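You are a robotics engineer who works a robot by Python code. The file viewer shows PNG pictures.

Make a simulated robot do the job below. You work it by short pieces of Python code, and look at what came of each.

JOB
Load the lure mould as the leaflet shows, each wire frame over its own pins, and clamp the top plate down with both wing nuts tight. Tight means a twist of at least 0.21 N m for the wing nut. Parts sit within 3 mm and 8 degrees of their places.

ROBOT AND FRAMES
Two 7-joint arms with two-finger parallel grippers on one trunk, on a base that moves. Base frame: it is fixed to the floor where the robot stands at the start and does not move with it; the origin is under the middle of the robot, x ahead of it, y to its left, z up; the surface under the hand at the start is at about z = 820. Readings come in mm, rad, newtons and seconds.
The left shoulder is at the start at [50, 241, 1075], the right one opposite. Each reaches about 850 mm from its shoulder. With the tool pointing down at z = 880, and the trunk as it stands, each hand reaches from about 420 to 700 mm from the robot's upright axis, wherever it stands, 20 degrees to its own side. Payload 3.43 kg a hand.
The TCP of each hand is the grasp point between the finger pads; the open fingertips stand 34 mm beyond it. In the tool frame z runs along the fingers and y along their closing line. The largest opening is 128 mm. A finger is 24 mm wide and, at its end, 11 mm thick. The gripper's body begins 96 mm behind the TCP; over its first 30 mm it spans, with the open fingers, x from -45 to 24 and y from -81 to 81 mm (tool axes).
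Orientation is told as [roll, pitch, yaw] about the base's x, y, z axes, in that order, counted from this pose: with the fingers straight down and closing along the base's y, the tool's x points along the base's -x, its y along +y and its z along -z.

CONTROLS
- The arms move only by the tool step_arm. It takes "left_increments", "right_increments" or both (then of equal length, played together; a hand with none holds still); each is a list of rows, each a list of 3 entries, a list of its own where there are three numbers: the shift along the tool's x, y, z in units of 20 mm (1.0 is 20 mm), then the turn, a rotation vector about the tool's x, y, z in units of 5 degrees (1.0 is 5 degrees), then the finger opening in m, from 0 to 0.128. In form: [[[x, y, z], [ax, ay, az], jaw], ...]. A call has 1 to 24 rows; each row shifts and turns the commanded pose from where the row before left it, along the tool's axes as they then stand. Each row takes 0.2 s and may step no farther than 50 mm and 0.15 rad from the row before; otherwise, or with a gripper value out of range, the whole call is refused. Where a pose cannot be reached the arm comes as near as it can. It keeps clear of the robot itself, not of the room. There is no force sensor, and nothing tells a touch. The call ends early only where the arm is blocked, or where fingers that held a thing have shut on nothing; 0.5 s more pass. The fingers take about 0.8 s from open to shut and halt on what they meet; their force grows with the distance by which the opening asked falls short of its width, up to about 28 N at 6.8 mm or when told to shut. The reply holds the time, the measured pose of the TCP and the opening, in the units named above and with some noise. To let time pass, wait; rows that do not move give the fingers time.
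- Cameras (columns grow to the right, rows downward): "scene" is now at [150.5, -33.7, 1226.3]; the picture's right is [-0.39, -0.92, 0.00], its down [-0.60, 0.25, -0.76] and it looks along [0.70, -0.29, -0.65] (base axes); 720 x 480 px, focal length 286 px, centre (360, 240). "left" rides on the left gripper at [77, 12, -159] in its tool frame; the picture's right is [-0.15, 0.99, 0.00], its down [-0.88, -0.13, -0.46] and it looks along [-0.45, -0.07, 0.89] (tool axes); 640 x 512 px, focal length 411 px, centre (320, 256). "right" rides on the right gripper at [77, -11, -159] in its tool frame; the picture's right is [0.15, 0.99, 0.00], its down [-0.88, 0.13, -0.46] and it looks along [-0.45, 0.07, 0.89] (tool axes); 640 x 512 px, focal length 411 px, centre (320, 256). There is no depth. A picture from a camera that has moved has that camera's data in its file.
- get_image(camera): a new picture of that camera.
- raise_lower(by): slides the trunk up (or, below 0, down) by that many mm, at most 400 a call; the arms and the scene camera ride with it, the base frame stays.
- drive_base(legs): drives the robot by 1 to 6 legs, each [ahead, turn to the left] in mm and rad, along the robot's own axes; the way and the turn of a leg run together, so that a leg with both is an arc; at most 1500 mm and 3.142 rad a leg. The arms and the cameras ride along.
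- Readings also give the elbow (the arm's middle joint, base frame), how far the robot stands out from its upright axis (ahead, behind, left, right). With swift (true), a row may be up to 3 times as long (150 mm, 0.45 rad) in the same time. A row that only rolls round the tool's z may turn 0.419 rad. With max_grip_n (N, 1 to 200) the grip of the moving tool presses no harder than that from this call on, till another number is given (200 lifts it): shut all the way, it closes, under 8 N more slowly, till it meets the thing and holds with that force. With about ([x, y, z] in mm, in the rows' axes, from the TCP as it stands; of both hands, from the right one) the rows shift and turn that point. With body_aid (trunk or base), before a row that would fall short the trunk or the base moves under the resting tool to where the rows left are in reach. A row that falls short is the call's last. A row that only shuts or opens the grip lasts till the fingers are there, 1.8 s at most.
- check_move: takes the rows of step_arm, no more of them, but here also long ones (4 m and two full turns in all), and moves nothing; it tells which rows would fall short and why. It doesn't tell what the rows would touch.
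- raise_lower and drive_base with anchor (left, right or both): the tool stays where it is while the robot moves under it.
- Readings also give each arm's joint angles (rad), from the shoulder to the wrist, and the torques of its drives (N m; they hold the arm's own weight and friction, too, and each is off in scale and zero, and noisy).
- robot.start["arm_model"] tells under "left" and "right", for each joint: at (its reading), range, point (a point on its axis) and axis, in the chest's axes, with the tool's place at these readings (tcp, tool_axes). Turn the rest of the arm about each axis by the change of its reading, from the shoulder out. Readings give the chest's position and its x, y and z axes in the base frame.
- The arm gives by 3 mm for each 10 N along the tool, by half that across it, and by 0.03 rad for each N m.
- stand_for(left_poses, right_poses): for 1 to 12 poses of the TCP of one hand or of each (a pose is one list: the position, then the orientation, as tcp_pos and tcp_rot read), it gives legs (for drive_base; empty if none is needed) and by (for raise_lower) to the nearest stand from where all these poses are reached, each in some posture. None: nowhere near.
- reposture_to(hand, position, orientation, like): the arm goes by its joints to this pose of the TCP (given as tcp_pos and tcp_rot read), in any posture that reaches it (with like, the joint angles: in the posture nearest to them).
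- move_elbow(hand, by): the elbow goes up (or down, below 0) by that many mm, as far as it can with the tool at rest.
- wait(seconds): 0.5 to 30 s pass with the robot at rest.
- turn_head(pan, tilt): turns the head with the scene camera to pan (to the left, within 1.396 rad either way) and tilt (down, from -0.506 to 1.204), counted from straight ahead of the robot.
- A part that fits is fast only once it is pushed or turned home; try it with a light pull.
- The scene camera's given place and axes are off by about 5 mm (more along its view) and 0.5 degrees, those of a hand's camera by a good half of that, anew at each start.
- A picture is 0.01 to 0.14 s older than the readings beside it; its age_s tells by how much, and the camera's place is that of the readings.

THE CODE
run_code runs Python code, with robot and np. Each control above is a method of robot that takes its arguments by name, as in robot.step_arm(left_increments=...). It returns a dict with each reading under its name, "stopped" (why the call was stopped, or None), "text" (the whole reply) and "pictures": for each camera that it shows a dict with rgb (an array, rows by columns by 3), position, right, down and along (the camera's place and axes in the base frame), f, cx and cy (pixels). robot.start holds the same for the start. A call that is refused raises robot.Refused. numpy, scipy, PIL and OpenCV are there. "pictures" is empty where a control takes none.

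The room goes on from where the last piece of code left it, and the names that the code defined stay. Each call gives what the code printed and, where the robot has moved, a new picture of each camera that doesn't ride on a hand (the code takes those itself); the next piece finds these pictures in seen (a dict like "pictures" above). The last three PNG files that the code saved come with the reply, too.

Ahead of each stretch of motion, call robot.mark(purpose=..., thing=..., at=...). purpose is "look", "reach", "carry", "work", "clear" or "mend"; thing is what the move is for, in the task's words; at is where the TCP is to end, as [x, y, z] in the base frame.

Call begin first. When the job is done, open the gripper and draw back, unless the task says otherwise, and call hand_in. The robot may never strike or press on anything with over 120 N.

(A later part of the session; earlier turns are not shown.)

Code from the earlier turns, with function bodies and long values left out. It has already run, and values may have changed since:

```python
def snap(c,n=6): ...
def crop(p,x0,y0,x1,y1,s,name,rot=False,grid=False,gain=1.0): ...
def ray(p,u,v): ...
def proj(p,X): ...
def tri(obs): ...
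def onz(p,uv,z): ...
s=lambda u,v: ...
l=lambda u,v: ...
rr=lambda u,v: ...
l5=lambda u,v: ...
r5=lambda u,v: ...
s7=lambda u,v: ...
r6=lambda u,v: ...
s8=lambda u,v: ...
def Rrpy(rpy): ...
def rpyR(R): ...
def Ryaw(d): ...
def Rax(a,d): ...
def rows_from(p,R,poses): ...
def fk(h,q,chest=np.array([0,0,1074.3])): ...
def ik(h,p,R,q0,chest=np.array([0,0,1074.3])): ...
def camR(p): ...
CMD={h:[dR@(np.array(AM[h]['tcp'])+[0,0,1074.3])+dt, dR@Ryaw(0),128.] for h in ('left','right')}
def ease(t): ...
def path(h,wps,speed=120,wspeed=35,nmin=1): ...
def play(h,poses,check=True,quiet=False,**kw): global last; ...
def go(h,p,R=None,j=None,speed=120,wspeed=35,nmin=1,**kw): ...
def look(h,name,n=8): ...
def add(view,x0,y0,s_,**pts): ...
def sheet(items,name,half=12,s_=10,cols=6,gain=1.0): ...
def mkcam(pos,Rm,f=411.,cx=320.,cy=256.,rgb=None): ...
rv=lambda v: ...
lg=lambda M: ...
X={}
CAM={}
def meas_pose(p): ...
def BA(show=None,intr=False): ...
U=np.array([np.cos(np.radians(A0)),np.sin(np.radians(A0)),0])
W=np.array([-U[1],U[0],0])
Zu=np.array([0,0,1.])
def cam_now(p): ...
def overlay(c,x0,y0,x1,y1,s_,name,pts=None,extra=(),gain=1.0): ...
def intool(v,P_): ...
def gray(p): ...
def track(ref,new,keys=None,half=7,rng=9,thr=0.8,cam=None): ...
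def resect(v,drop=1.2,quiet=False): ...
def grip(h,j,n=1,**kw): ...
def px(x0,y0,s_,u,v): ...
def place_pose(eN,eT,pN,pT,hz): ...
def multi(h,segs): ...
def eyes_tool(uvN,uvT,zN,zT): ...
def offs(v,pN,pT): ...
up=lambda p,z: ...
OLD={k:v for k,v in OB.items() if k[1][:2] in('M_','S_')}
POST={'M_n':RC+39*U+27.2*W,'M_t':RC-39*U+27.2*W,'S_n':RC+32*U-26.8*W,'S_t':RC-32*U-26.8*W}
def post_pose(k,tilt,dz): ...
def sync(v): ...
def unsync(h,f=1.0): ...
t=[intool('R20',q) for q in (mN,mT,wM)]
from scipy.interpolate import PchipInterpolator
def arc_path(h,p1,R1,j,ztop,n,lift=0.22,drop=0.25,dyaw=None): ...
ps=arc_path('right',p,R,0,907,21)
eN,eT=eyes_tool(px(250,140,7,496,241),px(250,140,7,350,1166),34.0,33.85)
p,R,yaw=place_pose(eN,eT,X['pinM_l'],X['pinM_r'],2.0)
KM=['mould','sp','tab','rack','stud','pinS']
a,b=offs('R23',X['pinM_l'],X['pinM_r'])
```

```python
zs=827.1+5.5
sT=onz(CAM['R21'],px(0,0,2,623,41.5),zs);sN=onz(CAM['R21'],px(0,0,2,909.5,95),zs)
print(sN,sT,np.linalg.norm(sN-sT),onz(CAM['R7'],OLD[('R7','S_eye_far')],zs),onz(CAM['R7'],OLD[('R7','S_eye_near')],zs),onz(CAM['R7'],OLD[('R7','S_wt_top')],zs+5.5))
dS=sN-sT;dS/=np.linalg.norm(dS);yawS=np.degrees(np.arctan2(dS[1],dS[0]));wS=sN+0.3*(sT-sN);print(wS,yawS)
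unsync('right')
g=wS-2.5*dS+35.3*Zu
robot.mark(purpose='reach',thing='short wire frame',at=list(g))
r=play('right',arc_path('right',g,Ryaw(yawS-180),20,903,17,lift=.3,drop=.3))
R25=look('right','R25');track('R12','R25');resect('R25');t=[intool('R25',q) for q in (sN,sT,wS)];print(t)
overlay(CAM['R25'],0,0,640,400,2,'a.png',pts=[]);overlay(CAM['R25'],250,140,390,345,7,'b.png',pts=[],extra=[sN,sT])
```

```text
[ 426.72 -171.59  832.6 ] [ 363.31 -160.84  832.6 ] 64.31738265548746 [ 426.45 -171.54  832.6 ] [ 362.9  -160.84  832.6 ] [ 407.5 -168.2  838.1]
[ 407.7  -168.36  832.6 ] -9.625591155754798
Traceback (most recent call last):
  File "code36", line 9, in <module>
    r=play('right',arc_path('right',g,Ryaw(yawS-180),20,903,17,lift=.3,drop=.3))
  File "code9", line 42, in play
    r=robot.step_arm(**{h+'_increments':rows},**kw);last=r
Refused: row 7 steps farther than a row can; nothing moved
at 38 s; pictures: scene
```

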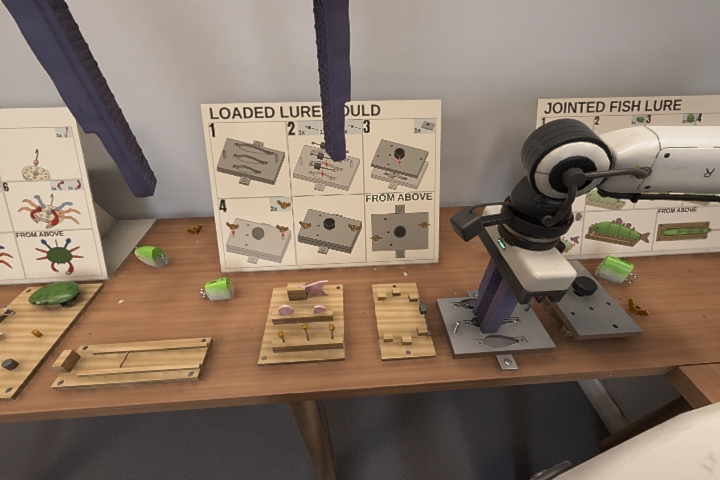

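```python
def ease(t,a=0.2):
    v=1/(1-a)
    return v*t*t/(2*a) if t<a else (1-v*(1-t)**2/(2*a) if t>1-a else v*(t-a/2))
def okrows(h,ps): return all(np.linalg.norm(r_[0])*20<49 and np.radians(np.linalg.norm(r_[1])*5)<0.148 for r_ in rows_from(*CMD[h][:2],ps))
def arcp(h,p1,R1,j,ztop,n=8,**kw):
    while True:
        ps=arc_path(h,p1,R1,j,ztop,n,**kw)
        if okrows(h,ps): return ps
        n+=1
ps=arcp('right',g,Ryaw(yawS-180),20,902,14,lift=.25,drop=.3);print(len(ps))
robot.mark(purpose='reach',thing='short wire frame',at=list(g))
r=play('right',ps)
R25=look('right','R25');track('R12','R25');resect('R25');t=[intool('R25',q) for q in (sN,sT,wS)];print(t)
overlay(CAM['R25'],0,0,640,400,2,'a.png',pts=[]);overlay(CAM['R25'],250,140,390,345,7,'b.png',pts=[],extra=[sN,sT])
```

```text
18
t 41.8 cmd [ 405.23 -167.95  867.9 ] err [ 0.47  0.15 -1.3 ] [-0.24 -0.08  0.31] open 20.2 stop None 
  q [-0.806, 2.274, 0.773, 2.164, -1.258, 1.192, 1.382] tq [10.71, 2.42, 4.65, -1.62, -0.07, -0.16, -0.05] chest [0.3, -0.2, 1072.9]
R25 6 rms 0.21 pose [ 406.46 -167.69  867.4 ] [  0.2    0.07 170.64] vs meas [0.92 0.31 0.1 ] vs cmd [ 1.22  0.26 -0.5 ] [-0.21 -0.04  0.26]
[array([20.58,  0.43, 34.83]), array([-43.73,   0.14,  34.75]), array([ 1.29,  0.35, 34.81])]
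at 42 s; pictures: scene, a.png, b.png
```

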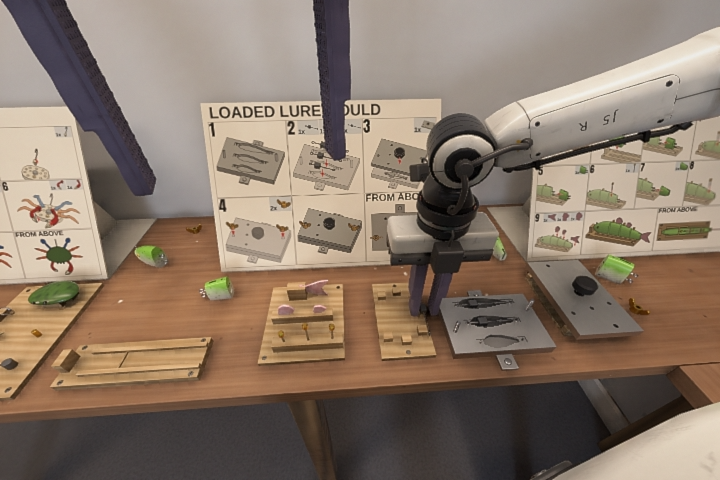

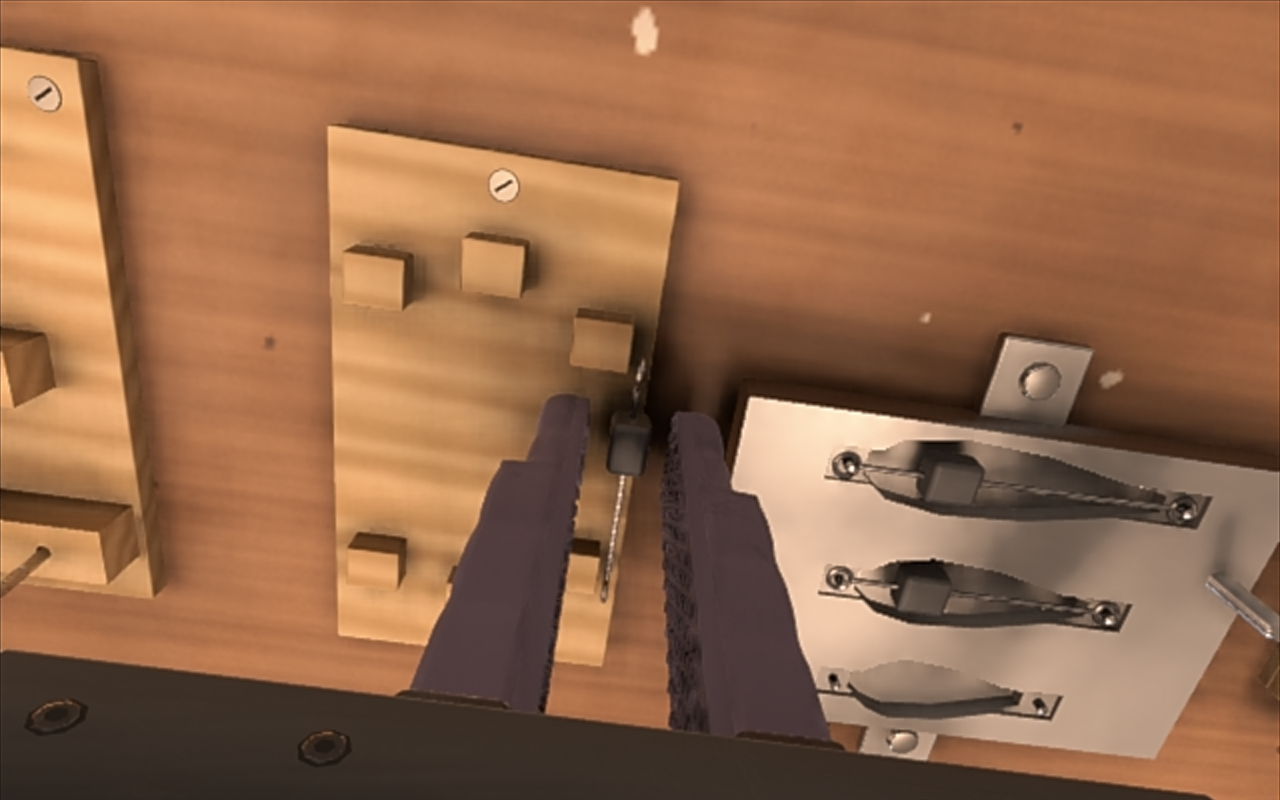

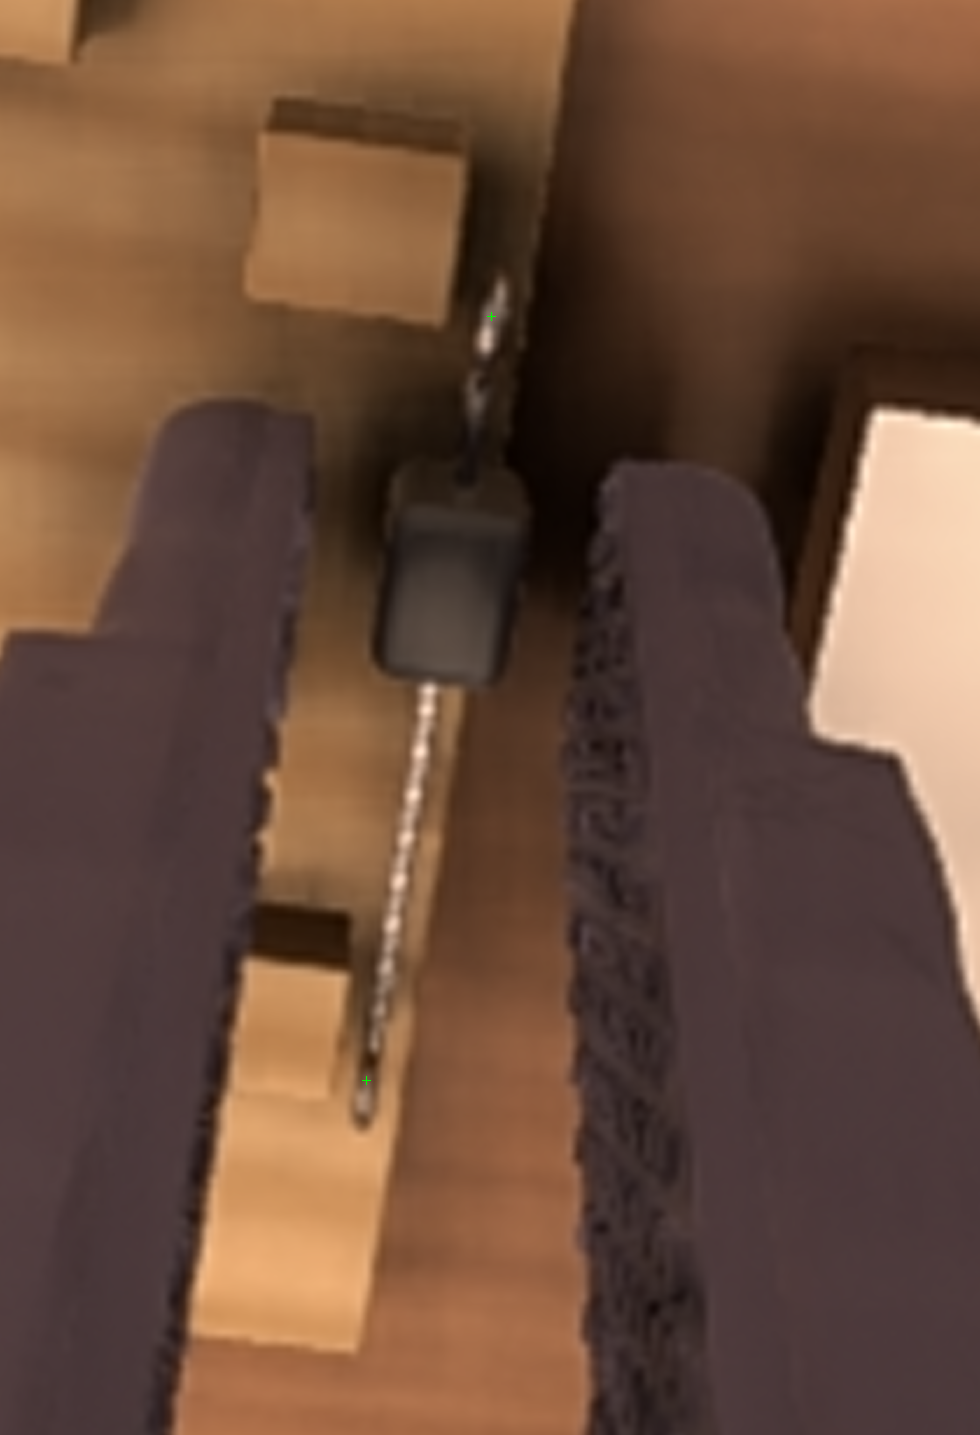

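```python
r=grip('right',0,max_grip_n=10)
assert 8<r['right_opening']<10.2
eN,eT=np.array([20.1,0,34.6]),np.array([-43.9,0,34.6])
unsync('right');c=CMD['right']
p,R=post_pose('S',22,0.2);p=p-1.5*U-0.3*W
robot.mark(purpose='carry',thing='short wire frame',at=list(p))
r=play('right',multi('right',[(c[0]+6*Zu,c[1],0,1),(c[0]+12.5*Zu-2*W,Rax(U,3)@c[1],0,1),(p+3.5*Zu,R,0,4),(p,R,0,2)]))
R26=look('right','R26');track('R25','R26');resect('R26');offs('R26',POST['S_n'],POST['S_t'])
overlay(CAM['R26'],250,140,390,345,7,'b.png',pts=[],extra=[POST['S_n'],POST['S_t']])
```

```text
t 43.2 cmd [ 405.23 -167.95  867.9 ] err [ 0.47  0.05 -1.5 ] [-0.24 -0.08  0.31] open 9.5 stop None 
  q [-0.806, 2.274, 0.773, 2.164, -1.258, 1.19, 1.382] tq [11.19, 2.88, 4.73, -1.76, 0.0, -0.07, 0.01] chest [0.3, -0.3, 1072.9]
t 45.2 cmd [ 411.1  -170.65  873.15] err [ 1.1  -1.25 -0.65] [-0.16  0.08 -0.22] open 9.5 stop None 
  q [-0.761, 1.881, 0.731, 2.217, -1.258, 1.047, 1.126] tq [8.15, 5.22, 5.43, -0.86, 0.09, -0.53, 0.03] chest [0.3, -0.3, 1072.9]
R26 5 rms 0.25 pose [ 411.62 -171.92  872.78] [-21.81  -0.08 170.68] vs meas [-0.22 -0.25 -0.06] vs cmd [ 0.52 -1.27 -0.37] [-0.18  0.11 -0.22]
nose u,v,z [-0.78 -0.16  3.43] tail [-0.78  0.09  3.52] tip above mould 6.12
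at 45 s; pictures: scene, b.png
```

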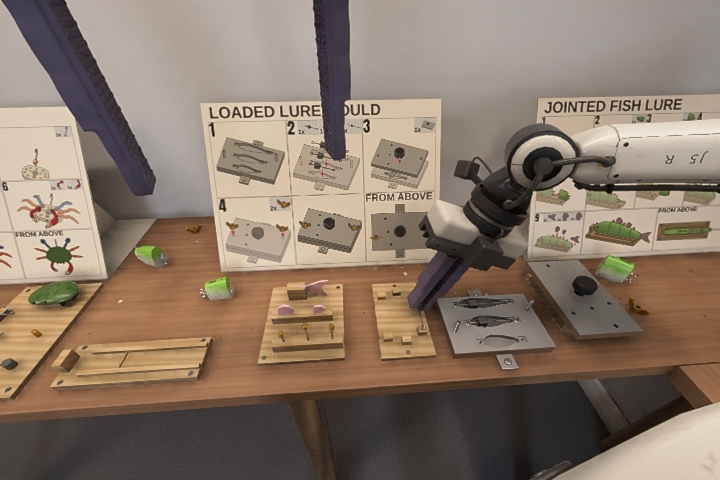

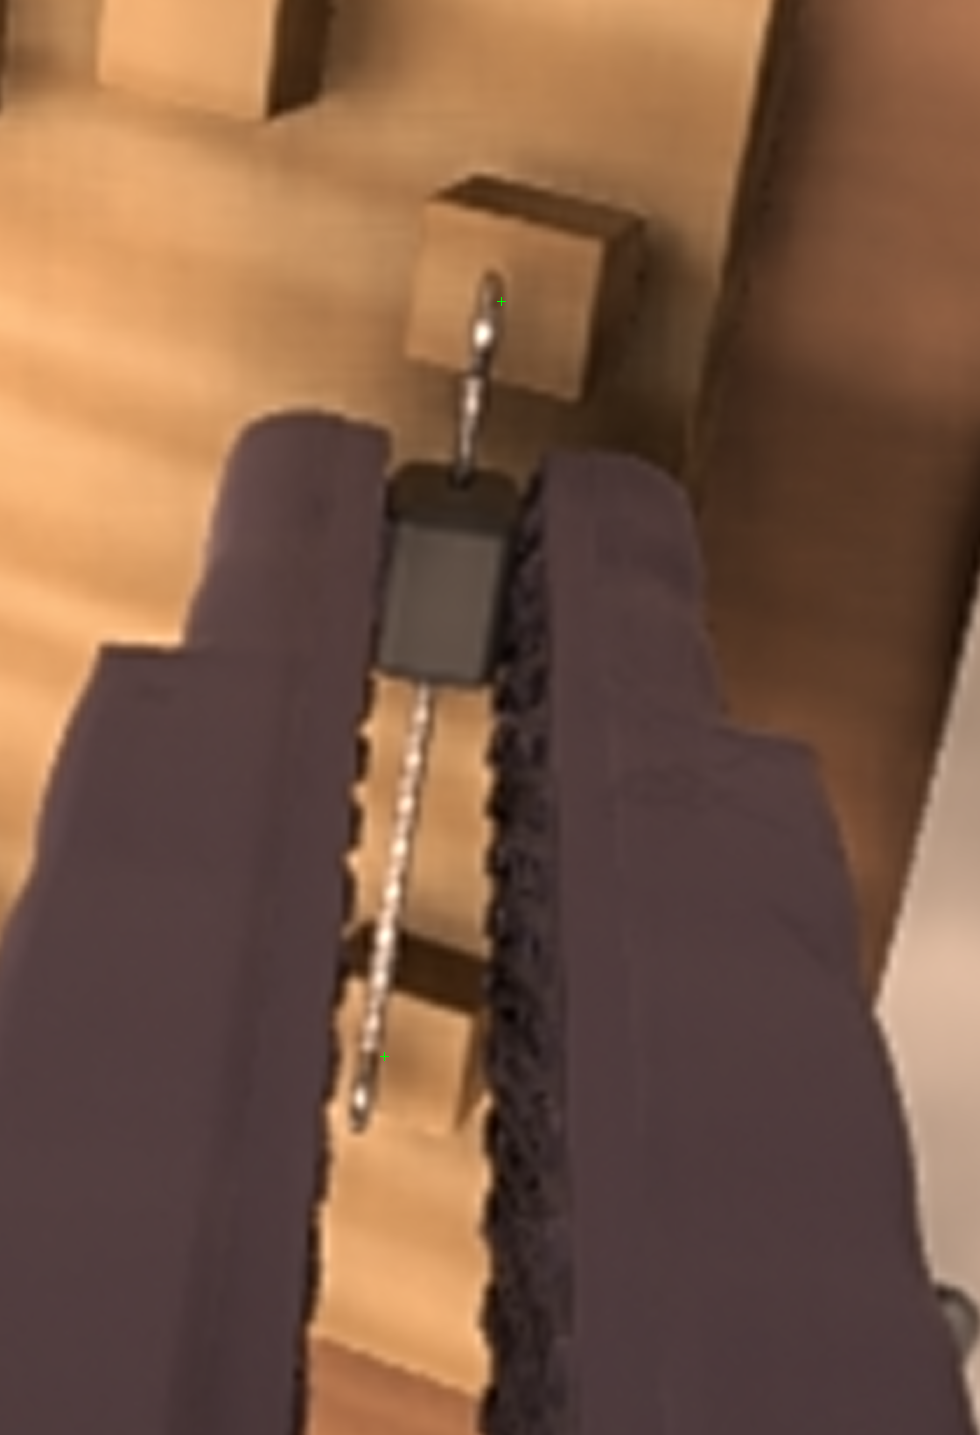

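```python
c=CMD['right']
robot.mark(purpose='work',thing='short wire frame',at=list(c[0]))
r=play('right',[(c[0],c[1],j) for j in (14,18,22)],check=False)
R27=look('right','R27');track('R26','R27');resect('R27')
overlay(CAM['R27'],250,140,390,345,7,'b.png',pts=[],extra=[POST['S_n'],POST['S_t']])
```

```text
t 46.1 cmd [ 411.1  -170.65  873.15] err [ 1.   -1.15 -0.75] [-0.16  0.08 -0.22] open 22.3 stop None 
  q [-0.761, 1.881, 0.731, 2.217, -1.258, 1.047, 1.126] tq [9.15, 4.94, 5.39, -1.02, 0.18, -0.42, 0.0] chest [0.3, -0.3, 1072.9]
R27 5 rms 0.44 pose [ 411.48 -171.88  872.44] [-21.76  -0.04 170.81] vs meas [-0.31 -0.29 -0.3 ] vs cmd [ 0.38 -1.23 -0.71] [-0.23  0.08 -0.09]
at 46 s; pictures: scene, b.png
```

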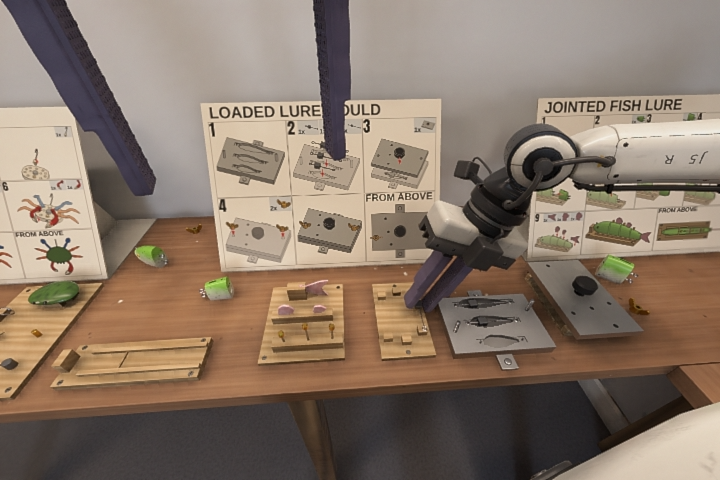

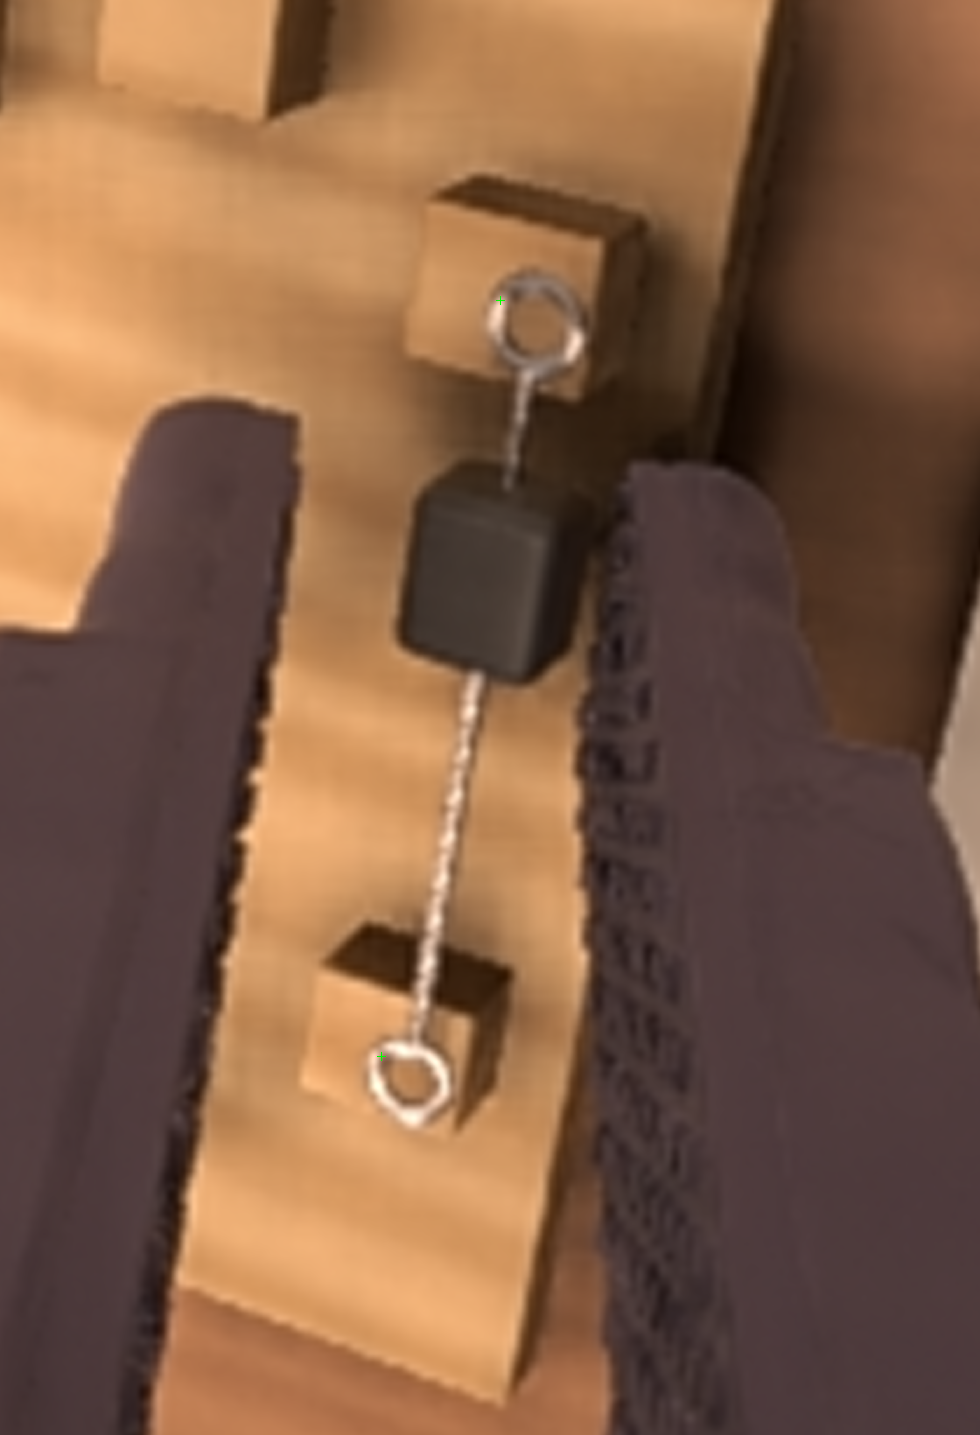

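```python
sN=onz(CAM['R27'],px(250,140,7,535,322),838.1);sT=onz(CAM['R27'],px(250,140,7,410,1082),838.1)
print(sN-POST['S_n'],sT-POST['S_t'],np.linalg.norm(sN-sT))
dS=sN-sT;dS/=np.linalg.norm(dS);yawS=np.degrees(np.arctan2(dS[1],dS[0]));wS=sN+0.3*(sT-sN)
g=wS-2.8*dS+34.7*Zu+0.6*W
robot.mark(purpose='reach',thing='short wire frame',at=list(g))
r=play('right',multi('right',[(g,Ryaw(yawS-180),22,5)]))
R28=look('right','R28');track('R25','R28');resect('R28');t=[intool('R28',q) for q in (sN,sT,wS)];print(t)
overlay(CAM['R28'],250,140,390,345,7,'a.png',pts=[],extra=[sN,sT])
if -0.8<t[2][1]<2 and 33.7<t[2][2]<36.3:
    r=grip('right',0,max_grip_n=10)
    R29=look('right','R29');track('R25','R29');resect('R29');print([intool('R29',q) for q in (sN,sT,wS)])
    overlay(CAM['R29'],250,140,390,345,7,'b.png',pts=[],extra=[sN,sT])
```

```text
[-1.11 -3.    0.9 ] [-1.37 -2.95  0.9 ] 64.26370072158434
t 47.5 cmd [ 411.47 -161.37  872.8 ] err [ 0.23 -1.13  0.3 ] [-0.21 -0.2  -0.14] open 22.3 stop None 
  q [-0.813, 2.295, 0.791, 2.14, -1.241, 1.197, 1.377] tq [12.0, 1.87, 4.93, -1.39, -0.02, 0.02, -0.03] chest [-1.2, -0.1, 1074.5]
R28 6 rms 0.23 pose [ 411.89 -162.43  873.1 ] [  0.23   0.14 170.68] vs meas [-0.11 -0.2   0.44] vs cmd [ 0.42 -1.06  0.3 ] [-0.25 -0.1  -0.2 ]
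[array([21.42, -0.6 , 35.05]), array([-42.85,  -0.37,  34.89]), array([ 2.14, -0.53, 35.  ])]
t 48.9 cmd [ 411.47 -161.37  872.8 ] err [ 0.23 -1.33  0.5 ] [-0.21 -0.2  -0.14] open 11.3 stop None 
  q [-0.812, 2.293, 0.791, 2.14, -1.239, 1.199, 1.375] tq [11.16, 2.88, 5.13, -1.97, 0.01, -0.08, 0.01] chest [-1.3, -0.3, 1074.5]
R29 6 rms 0.21 pose [ 411.82 -162.72  873.36] [  0.22   0.14 170.67] vs meas [-0.12 -0.26  0.5 ] vs cmd [ 0.35 -1.35  0.56] [-0.24 -0.1  -0.22]
[array([21.43, -0.9 , 35.31]), array([-42.83,  -0.66,  35.15]), array([ 2.15, -0.82, 35.26])]
at 49 s; pictures: scene, a.png, b.png
```

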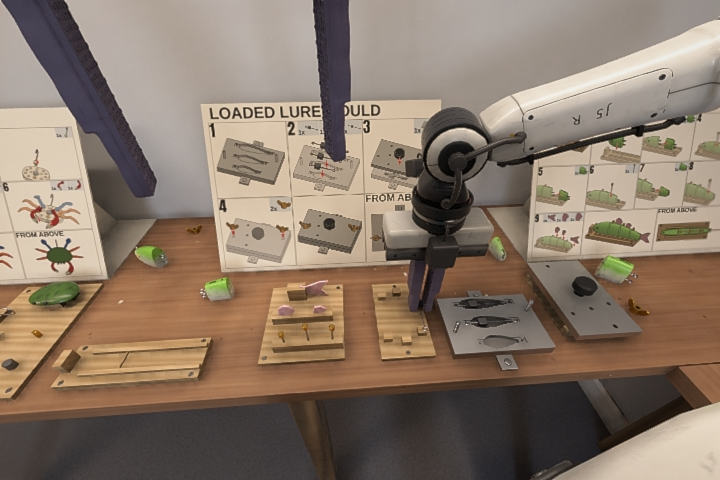

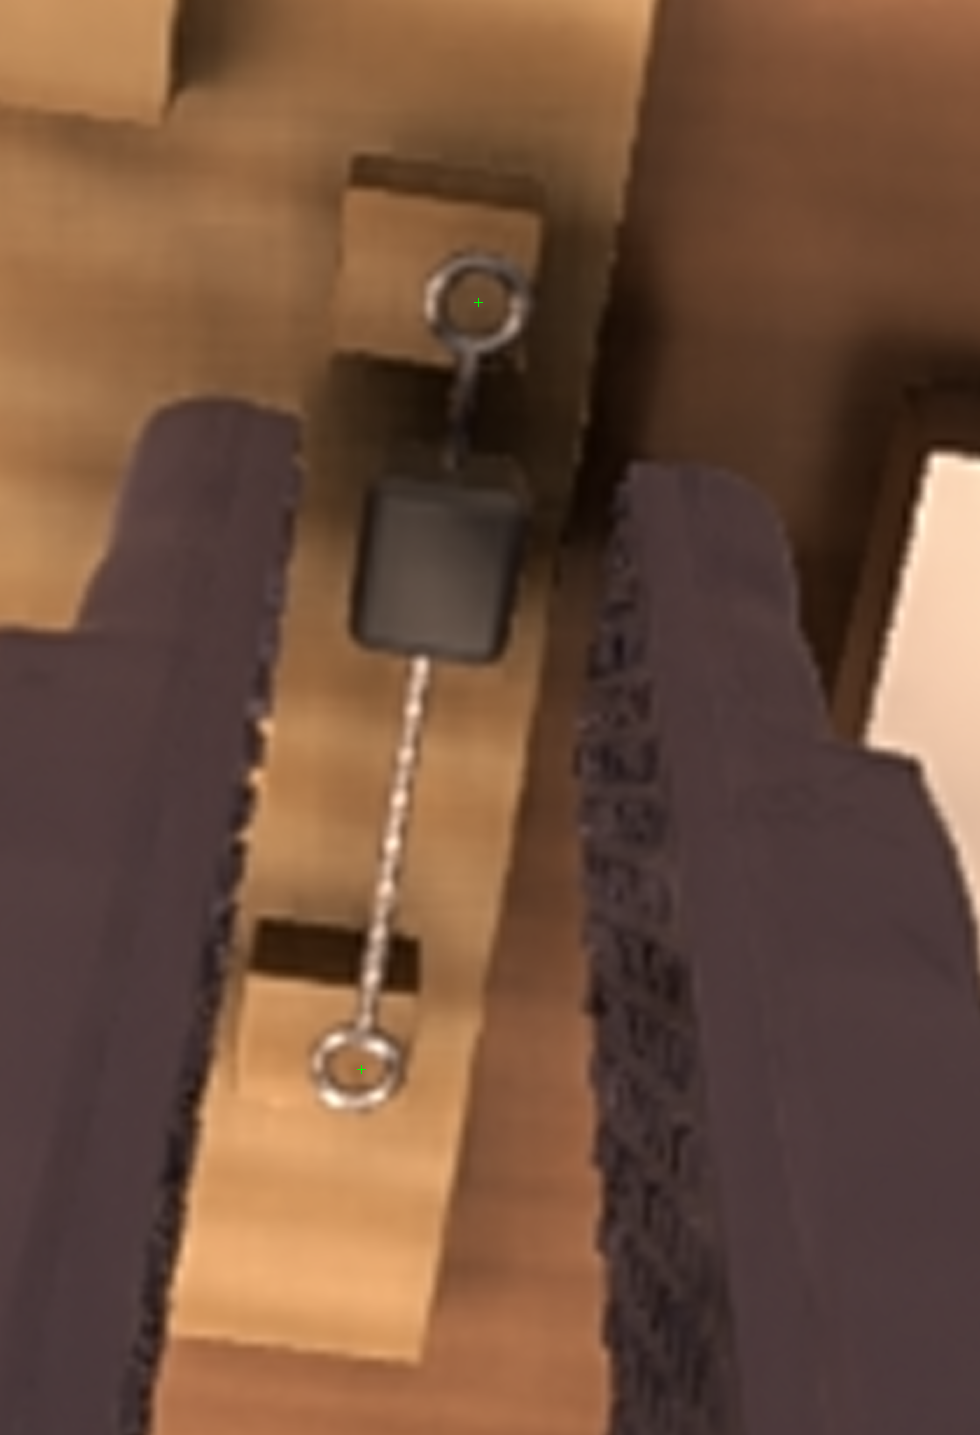

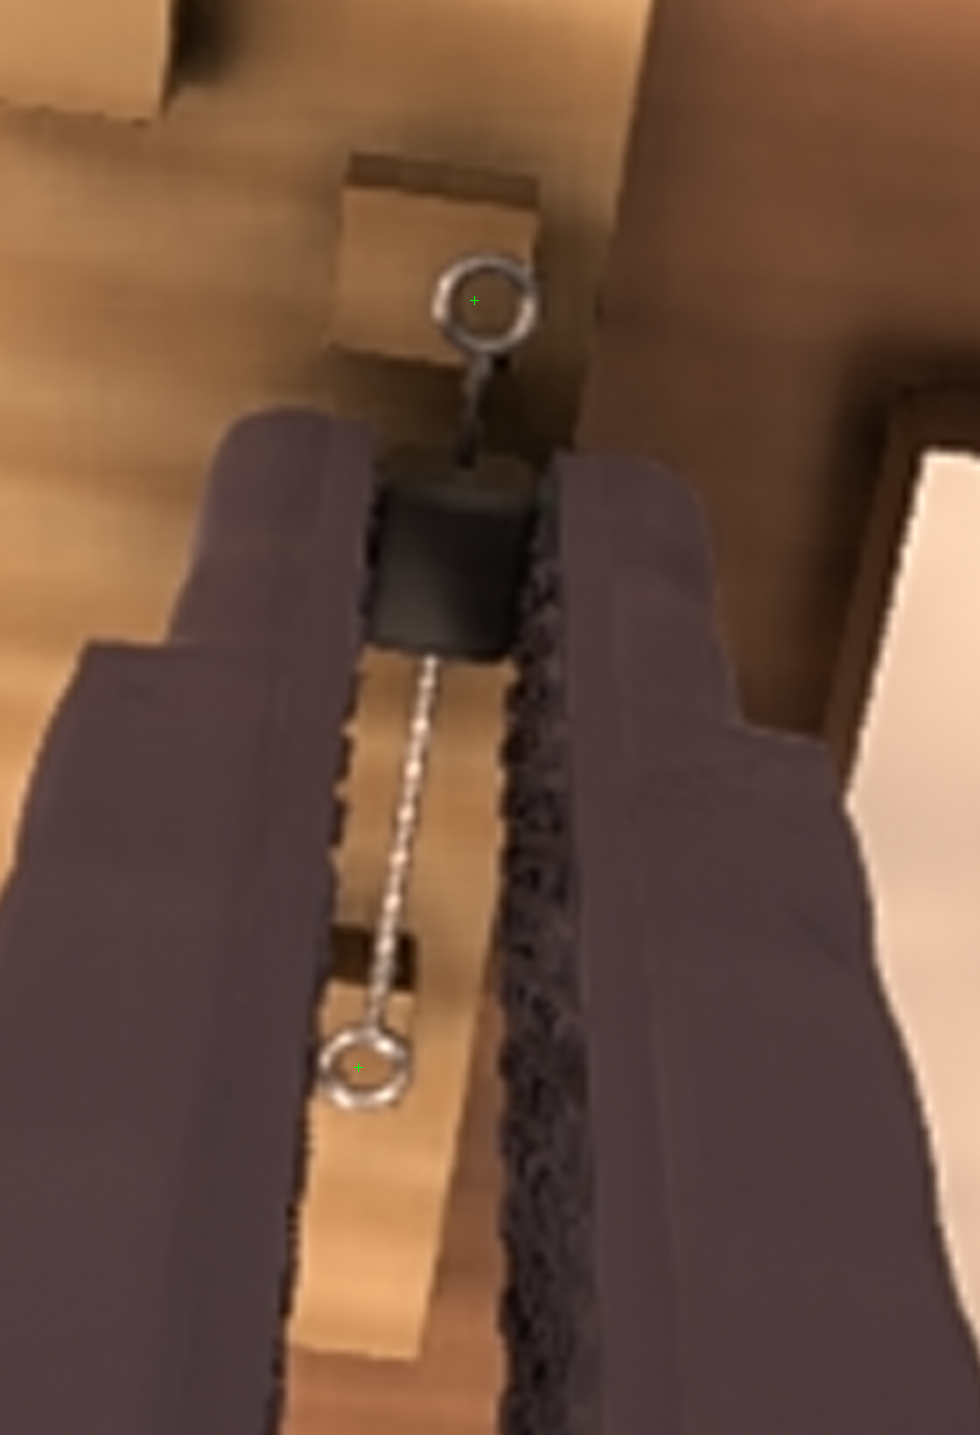

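```python
eN,eT=eyes_tool(px(250,140,7,486,305),px(250,140,7,365,1068),35.15,35.0);print(eN,eT,np.linalg.norm(eN-eT))
p,R,yaw=place_pose(eN,eT,X['pinS_l'],X['pinS_r'],5);print(p,yaw)
ps=arcp('right',p,R,0,912,16,lift=.27,drop=.27)
cl=[]
for q,Q,_ in ps:
    P_=np.array([q+Q@[x,y,z] for x,y,z in [(x,0,36) for x in np.arange(-47,26,3)]+[(x,y,40) for x in(-12,0,12) for y in(-17,-8,0,8,17)]])
    d=np.maximum(np.linalg.norm(P_[:,:2]-X['stud_l_top'][:2],axis=1)-3,P_[:,2]-860.7);cl.append(d.min())
print(np.array(cl));assert min(cl)>6
robot.mark(purpose='carry',thing='short wire frame',at=list(p-[0,0,5]))
r=play('right',ps)
KM=['mould','sp','tab','rack','stud']
R30=look('right','R30');track('R21','R30',keys=KM);resect('R30');offs('R30',X['pinS_l'],X['pinS_r'])
overlay(CAM['R30'],0,0,640,400,2,'a.png',pts=[]);overlay(CAM['R30'],250,140,390,345,7,'b.png',pts=['pinS_l','pinS_r'])
```

```text
[21.23 -0.03 35.15] [-42.75  -0.09  35.  ] 63.97799234759385
[ 328.43 -249.05  875.27] -98.83824316853065
[43.5  43.5  41.55 33.95 21.37 15.2  15.3  11.3  11.3  11.3  11.3  15.3  14.54 23.83 30.05 31.65 31.65 31.65]
t 52.9 cmd [ 328.43 -249.05  875.27] err [ 1.47 -1.15 -0.07] [ 0.01  0.06 -0.17] open 11.2 stop None 
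  q [-0.654, 1.738, 0.773, 2.457, -1.4, 1.538, -0.241] tq [7.54, 5.21, 4.51, -1.09, 0.0, -0.03, -0.03] chest [0.6, -0.1, 1073.9]
R30 7 rms 0.31 pose [ 330.39 -248.99  874.64] [ -0.03   0.03 -99.07] vs meas [0.03 0.65 0.07] vs cmd [ 1.95  0.06 -0.63] [ 0.03  0.03 -0.23]
nose u,v,z [1.98 0.48 4.29] tail [1.73 0.29 4.43] tip above mould 5.55
at 53 s; pictures: scene, a.png, b.png
```

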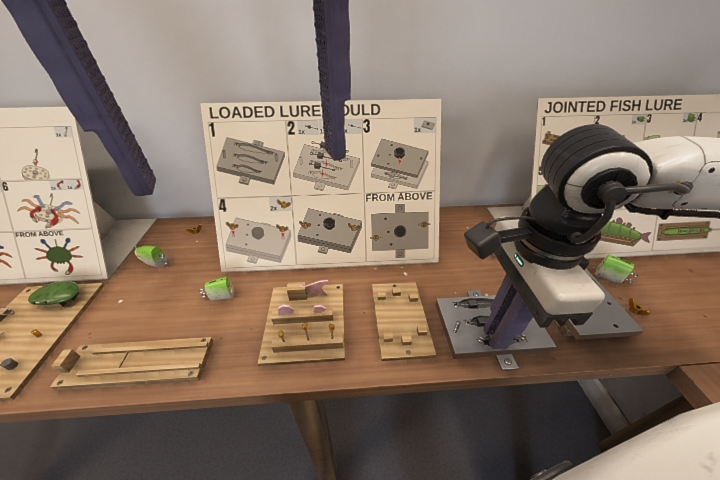

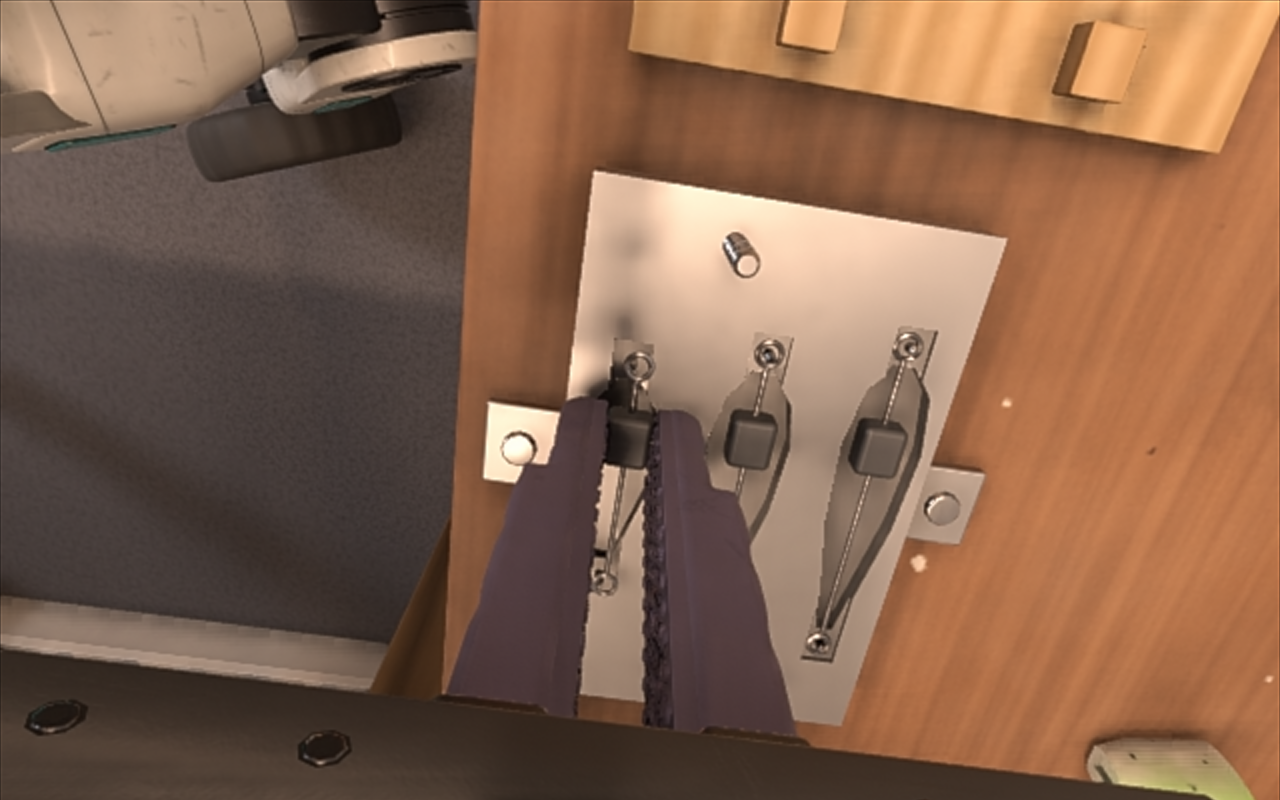

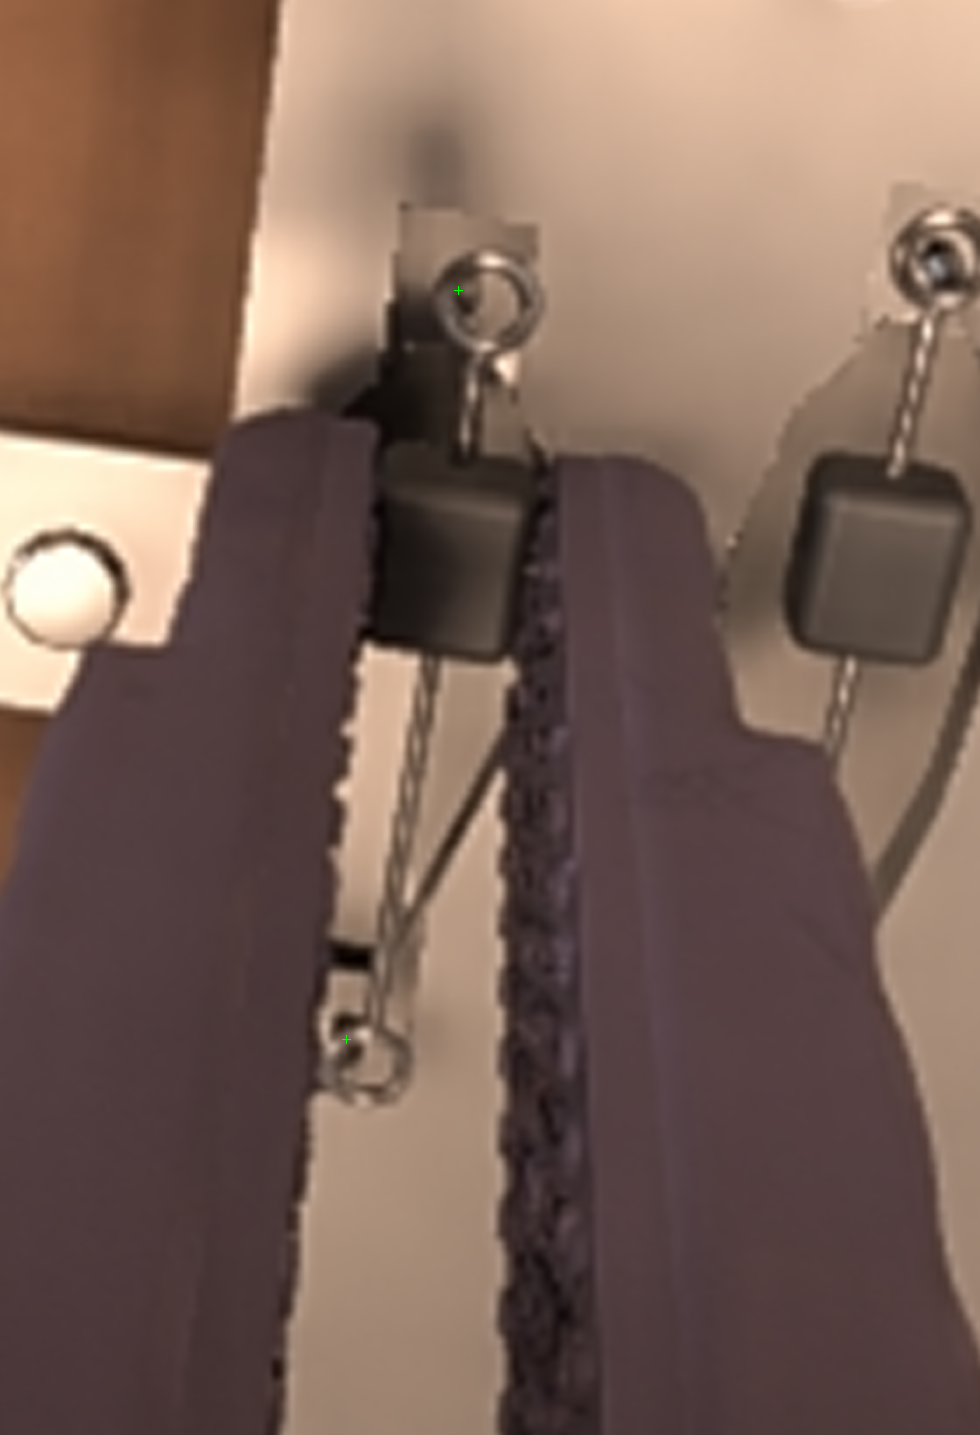

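```python
eN,eT=eyes_tool(px(250,140,7,487,303),px(250,140,7,365,1066),35.15,35.0)
r=go('right',CMD['right'][0]-1.5*U-0.4*W-1.2*Zu,Rax(Zu,0.12)@CMD['right'][1],nmin=2)
R31=look('right','R31');track('R30','R31',keys=KM);resect('R31');a,b=offs('R31',X['pinS_l'],X['pinS_r'])
overlay(CAM['R31'],250,140,390,345,7,'b.png',pts=['pinS_l','pinS_r'])
```

```text
t 53.5 cmd [ 326.89 -249.21  874.07] err [1.11 0.11 0.23] [ 0.05 -0.07 -0.  ] open 11.2 stop None 
  q [-0.653, 1.737, 0.773, 2.464, -1.4, 1.539, -0.246] tq [7.11, 5.14, 4.48, -0.72, 0.09, -0.05, 0.06] chest [0.6, -0.1, 1073.9]
R31 7 rms 0.37 pose [ 328.57 -248.58  874.46] [  0.05   0.01 -98.57] vs meas [0.08 0.46 0.26] vs cmd [1.68 0.63 0.39] [ 0.   -0.05  0.15]
nose u,v,z [0.04 0.74 4.1 ] tail [0.27 0.59 4.27] tip above mould 5.36
at 54 s; pictures: scene, b.png
```

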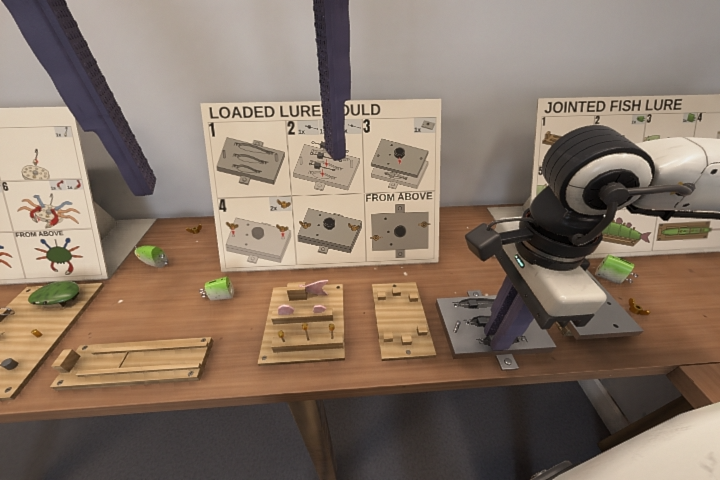

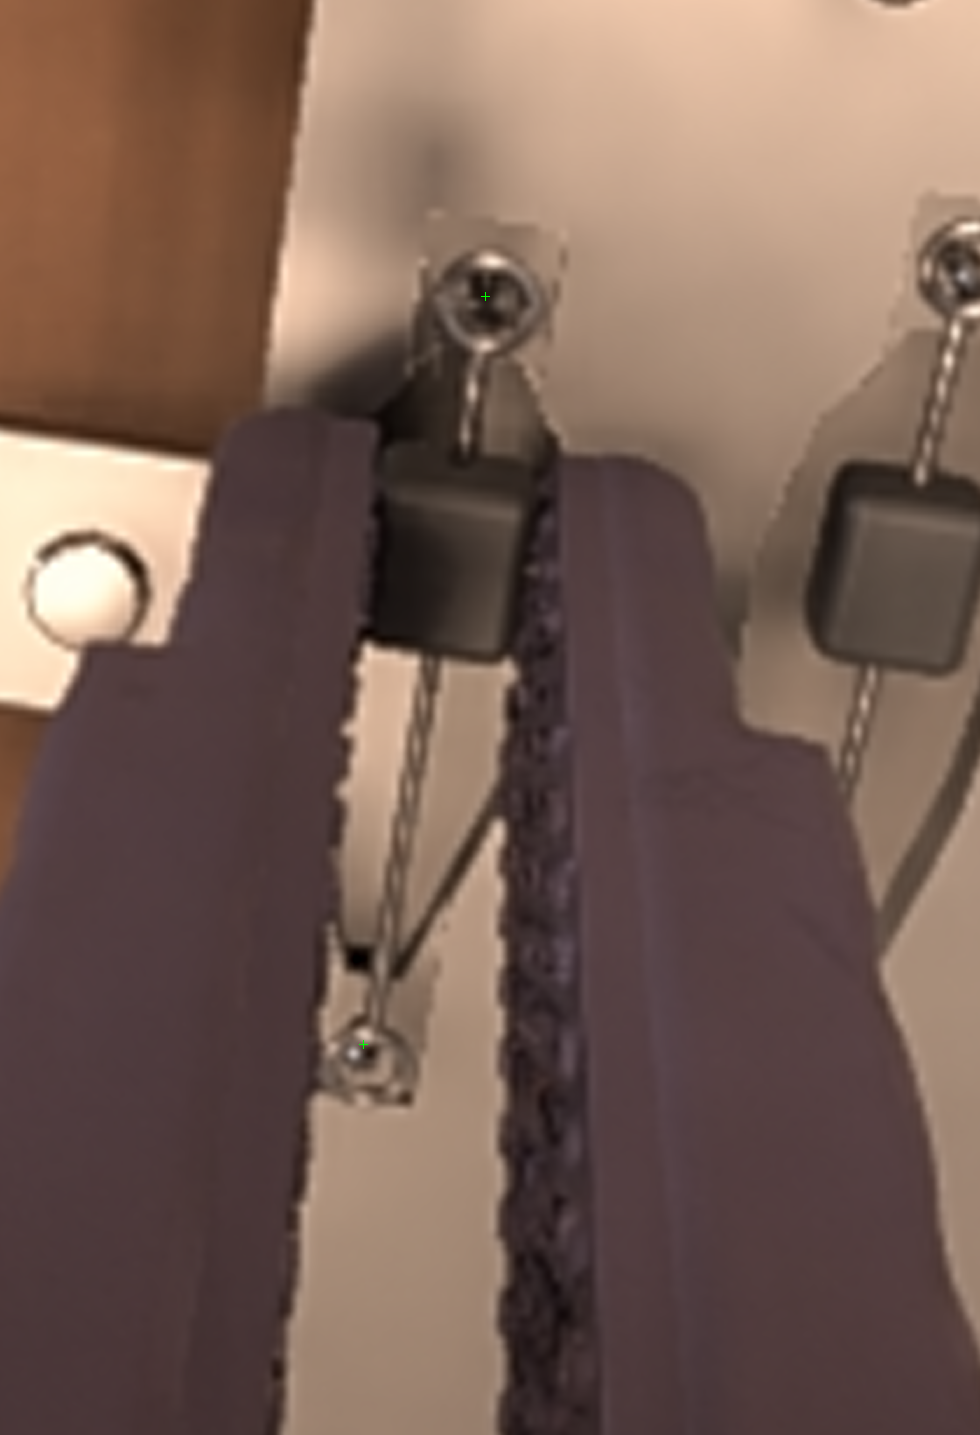

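```python
r=go('right',CMD['right'][0]+0.1*U-0.45*W-2.0*Zu)
R32=look('right','R32');track('R30','R32',keys=KM);resect('R32');a,b=offs('R32',X['pinS_l'],X['pinS_r'])
overlay(CAM['R32'],250,140,390,345,7,'a.png',pts=[])
if max(np.linalg.norm(a[:2]),np.linalg.norm(b[:2]))<0.9:
    m=(a+b)/2
    r=go('right',CMD['right'][0]-m*[0.7,0.7,1]-0.2*Zu)
    R33=look('right','R33');track('R30','R33',keys=KM);resect('R33');a,b=offs('R33',X['pinS_l'],X['pinS_r'])
    overlay(CAM['R33'],250,140,390,345,7,'b.png',pts=[])
```

```text
t 54.0 cmd [ 326.92 -249.67  872.07] err [ 2.28  0.27 -0.27] [ 0.05 -0.07 -0.  ] open 11.2 stop None 
  q [-0.654, 1.73, 0.768, 2.464, -1.41, 1.539, -0.248] tq [6.1, 5.14, 4.38, -0.8, 0.02, -0.13, -0.02] chest [0.6, -0.2, 1073.9]
R32 7 rms 0.36 pose [ 328.5  -249.74  872.37] [  0.01   0.04 -98.57] vs meas [-0.62 -0.35  0.23] vs cmd [ 1.59 -0.07  0.3 ] [ 0.04 -0.02  0.14]
nose u,v,z [ 0.14 -0.39  2.03] tail [ 0.36 -0.54  2.15] tip above mould 3.28
t 54.5 cmd [ 326.8  -249.32  869.78] err [ 0.4  -0.58 -0.08] [ 0.04 -0.12 -0.  ] open 11.2 stop None 
  q [-0.658, 1.728, 0.763, 2.47, -1.417, 1.534, -0.244] tq [6.05, 5.06, 3.98, -0.37, 0.21, -0.01, -0.01] chest [0.7, -0.1, 1073.9]
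R33 7 rms 0.36 pose [ 327.66 -249.24  870.57] [  0.05   0.07 -98.6 ] vs meas [0.37 0.9  0.12] vs cmd [0.87 0.08 0.79] [ 0.06 -0.06  0.12]
nose u,v,z [-0.74 -0.02  0.24] tail [-0.55 -0.17  0.34] tip above mould 1.48
at 55 s; pictures: scene, a.png, b.png
```

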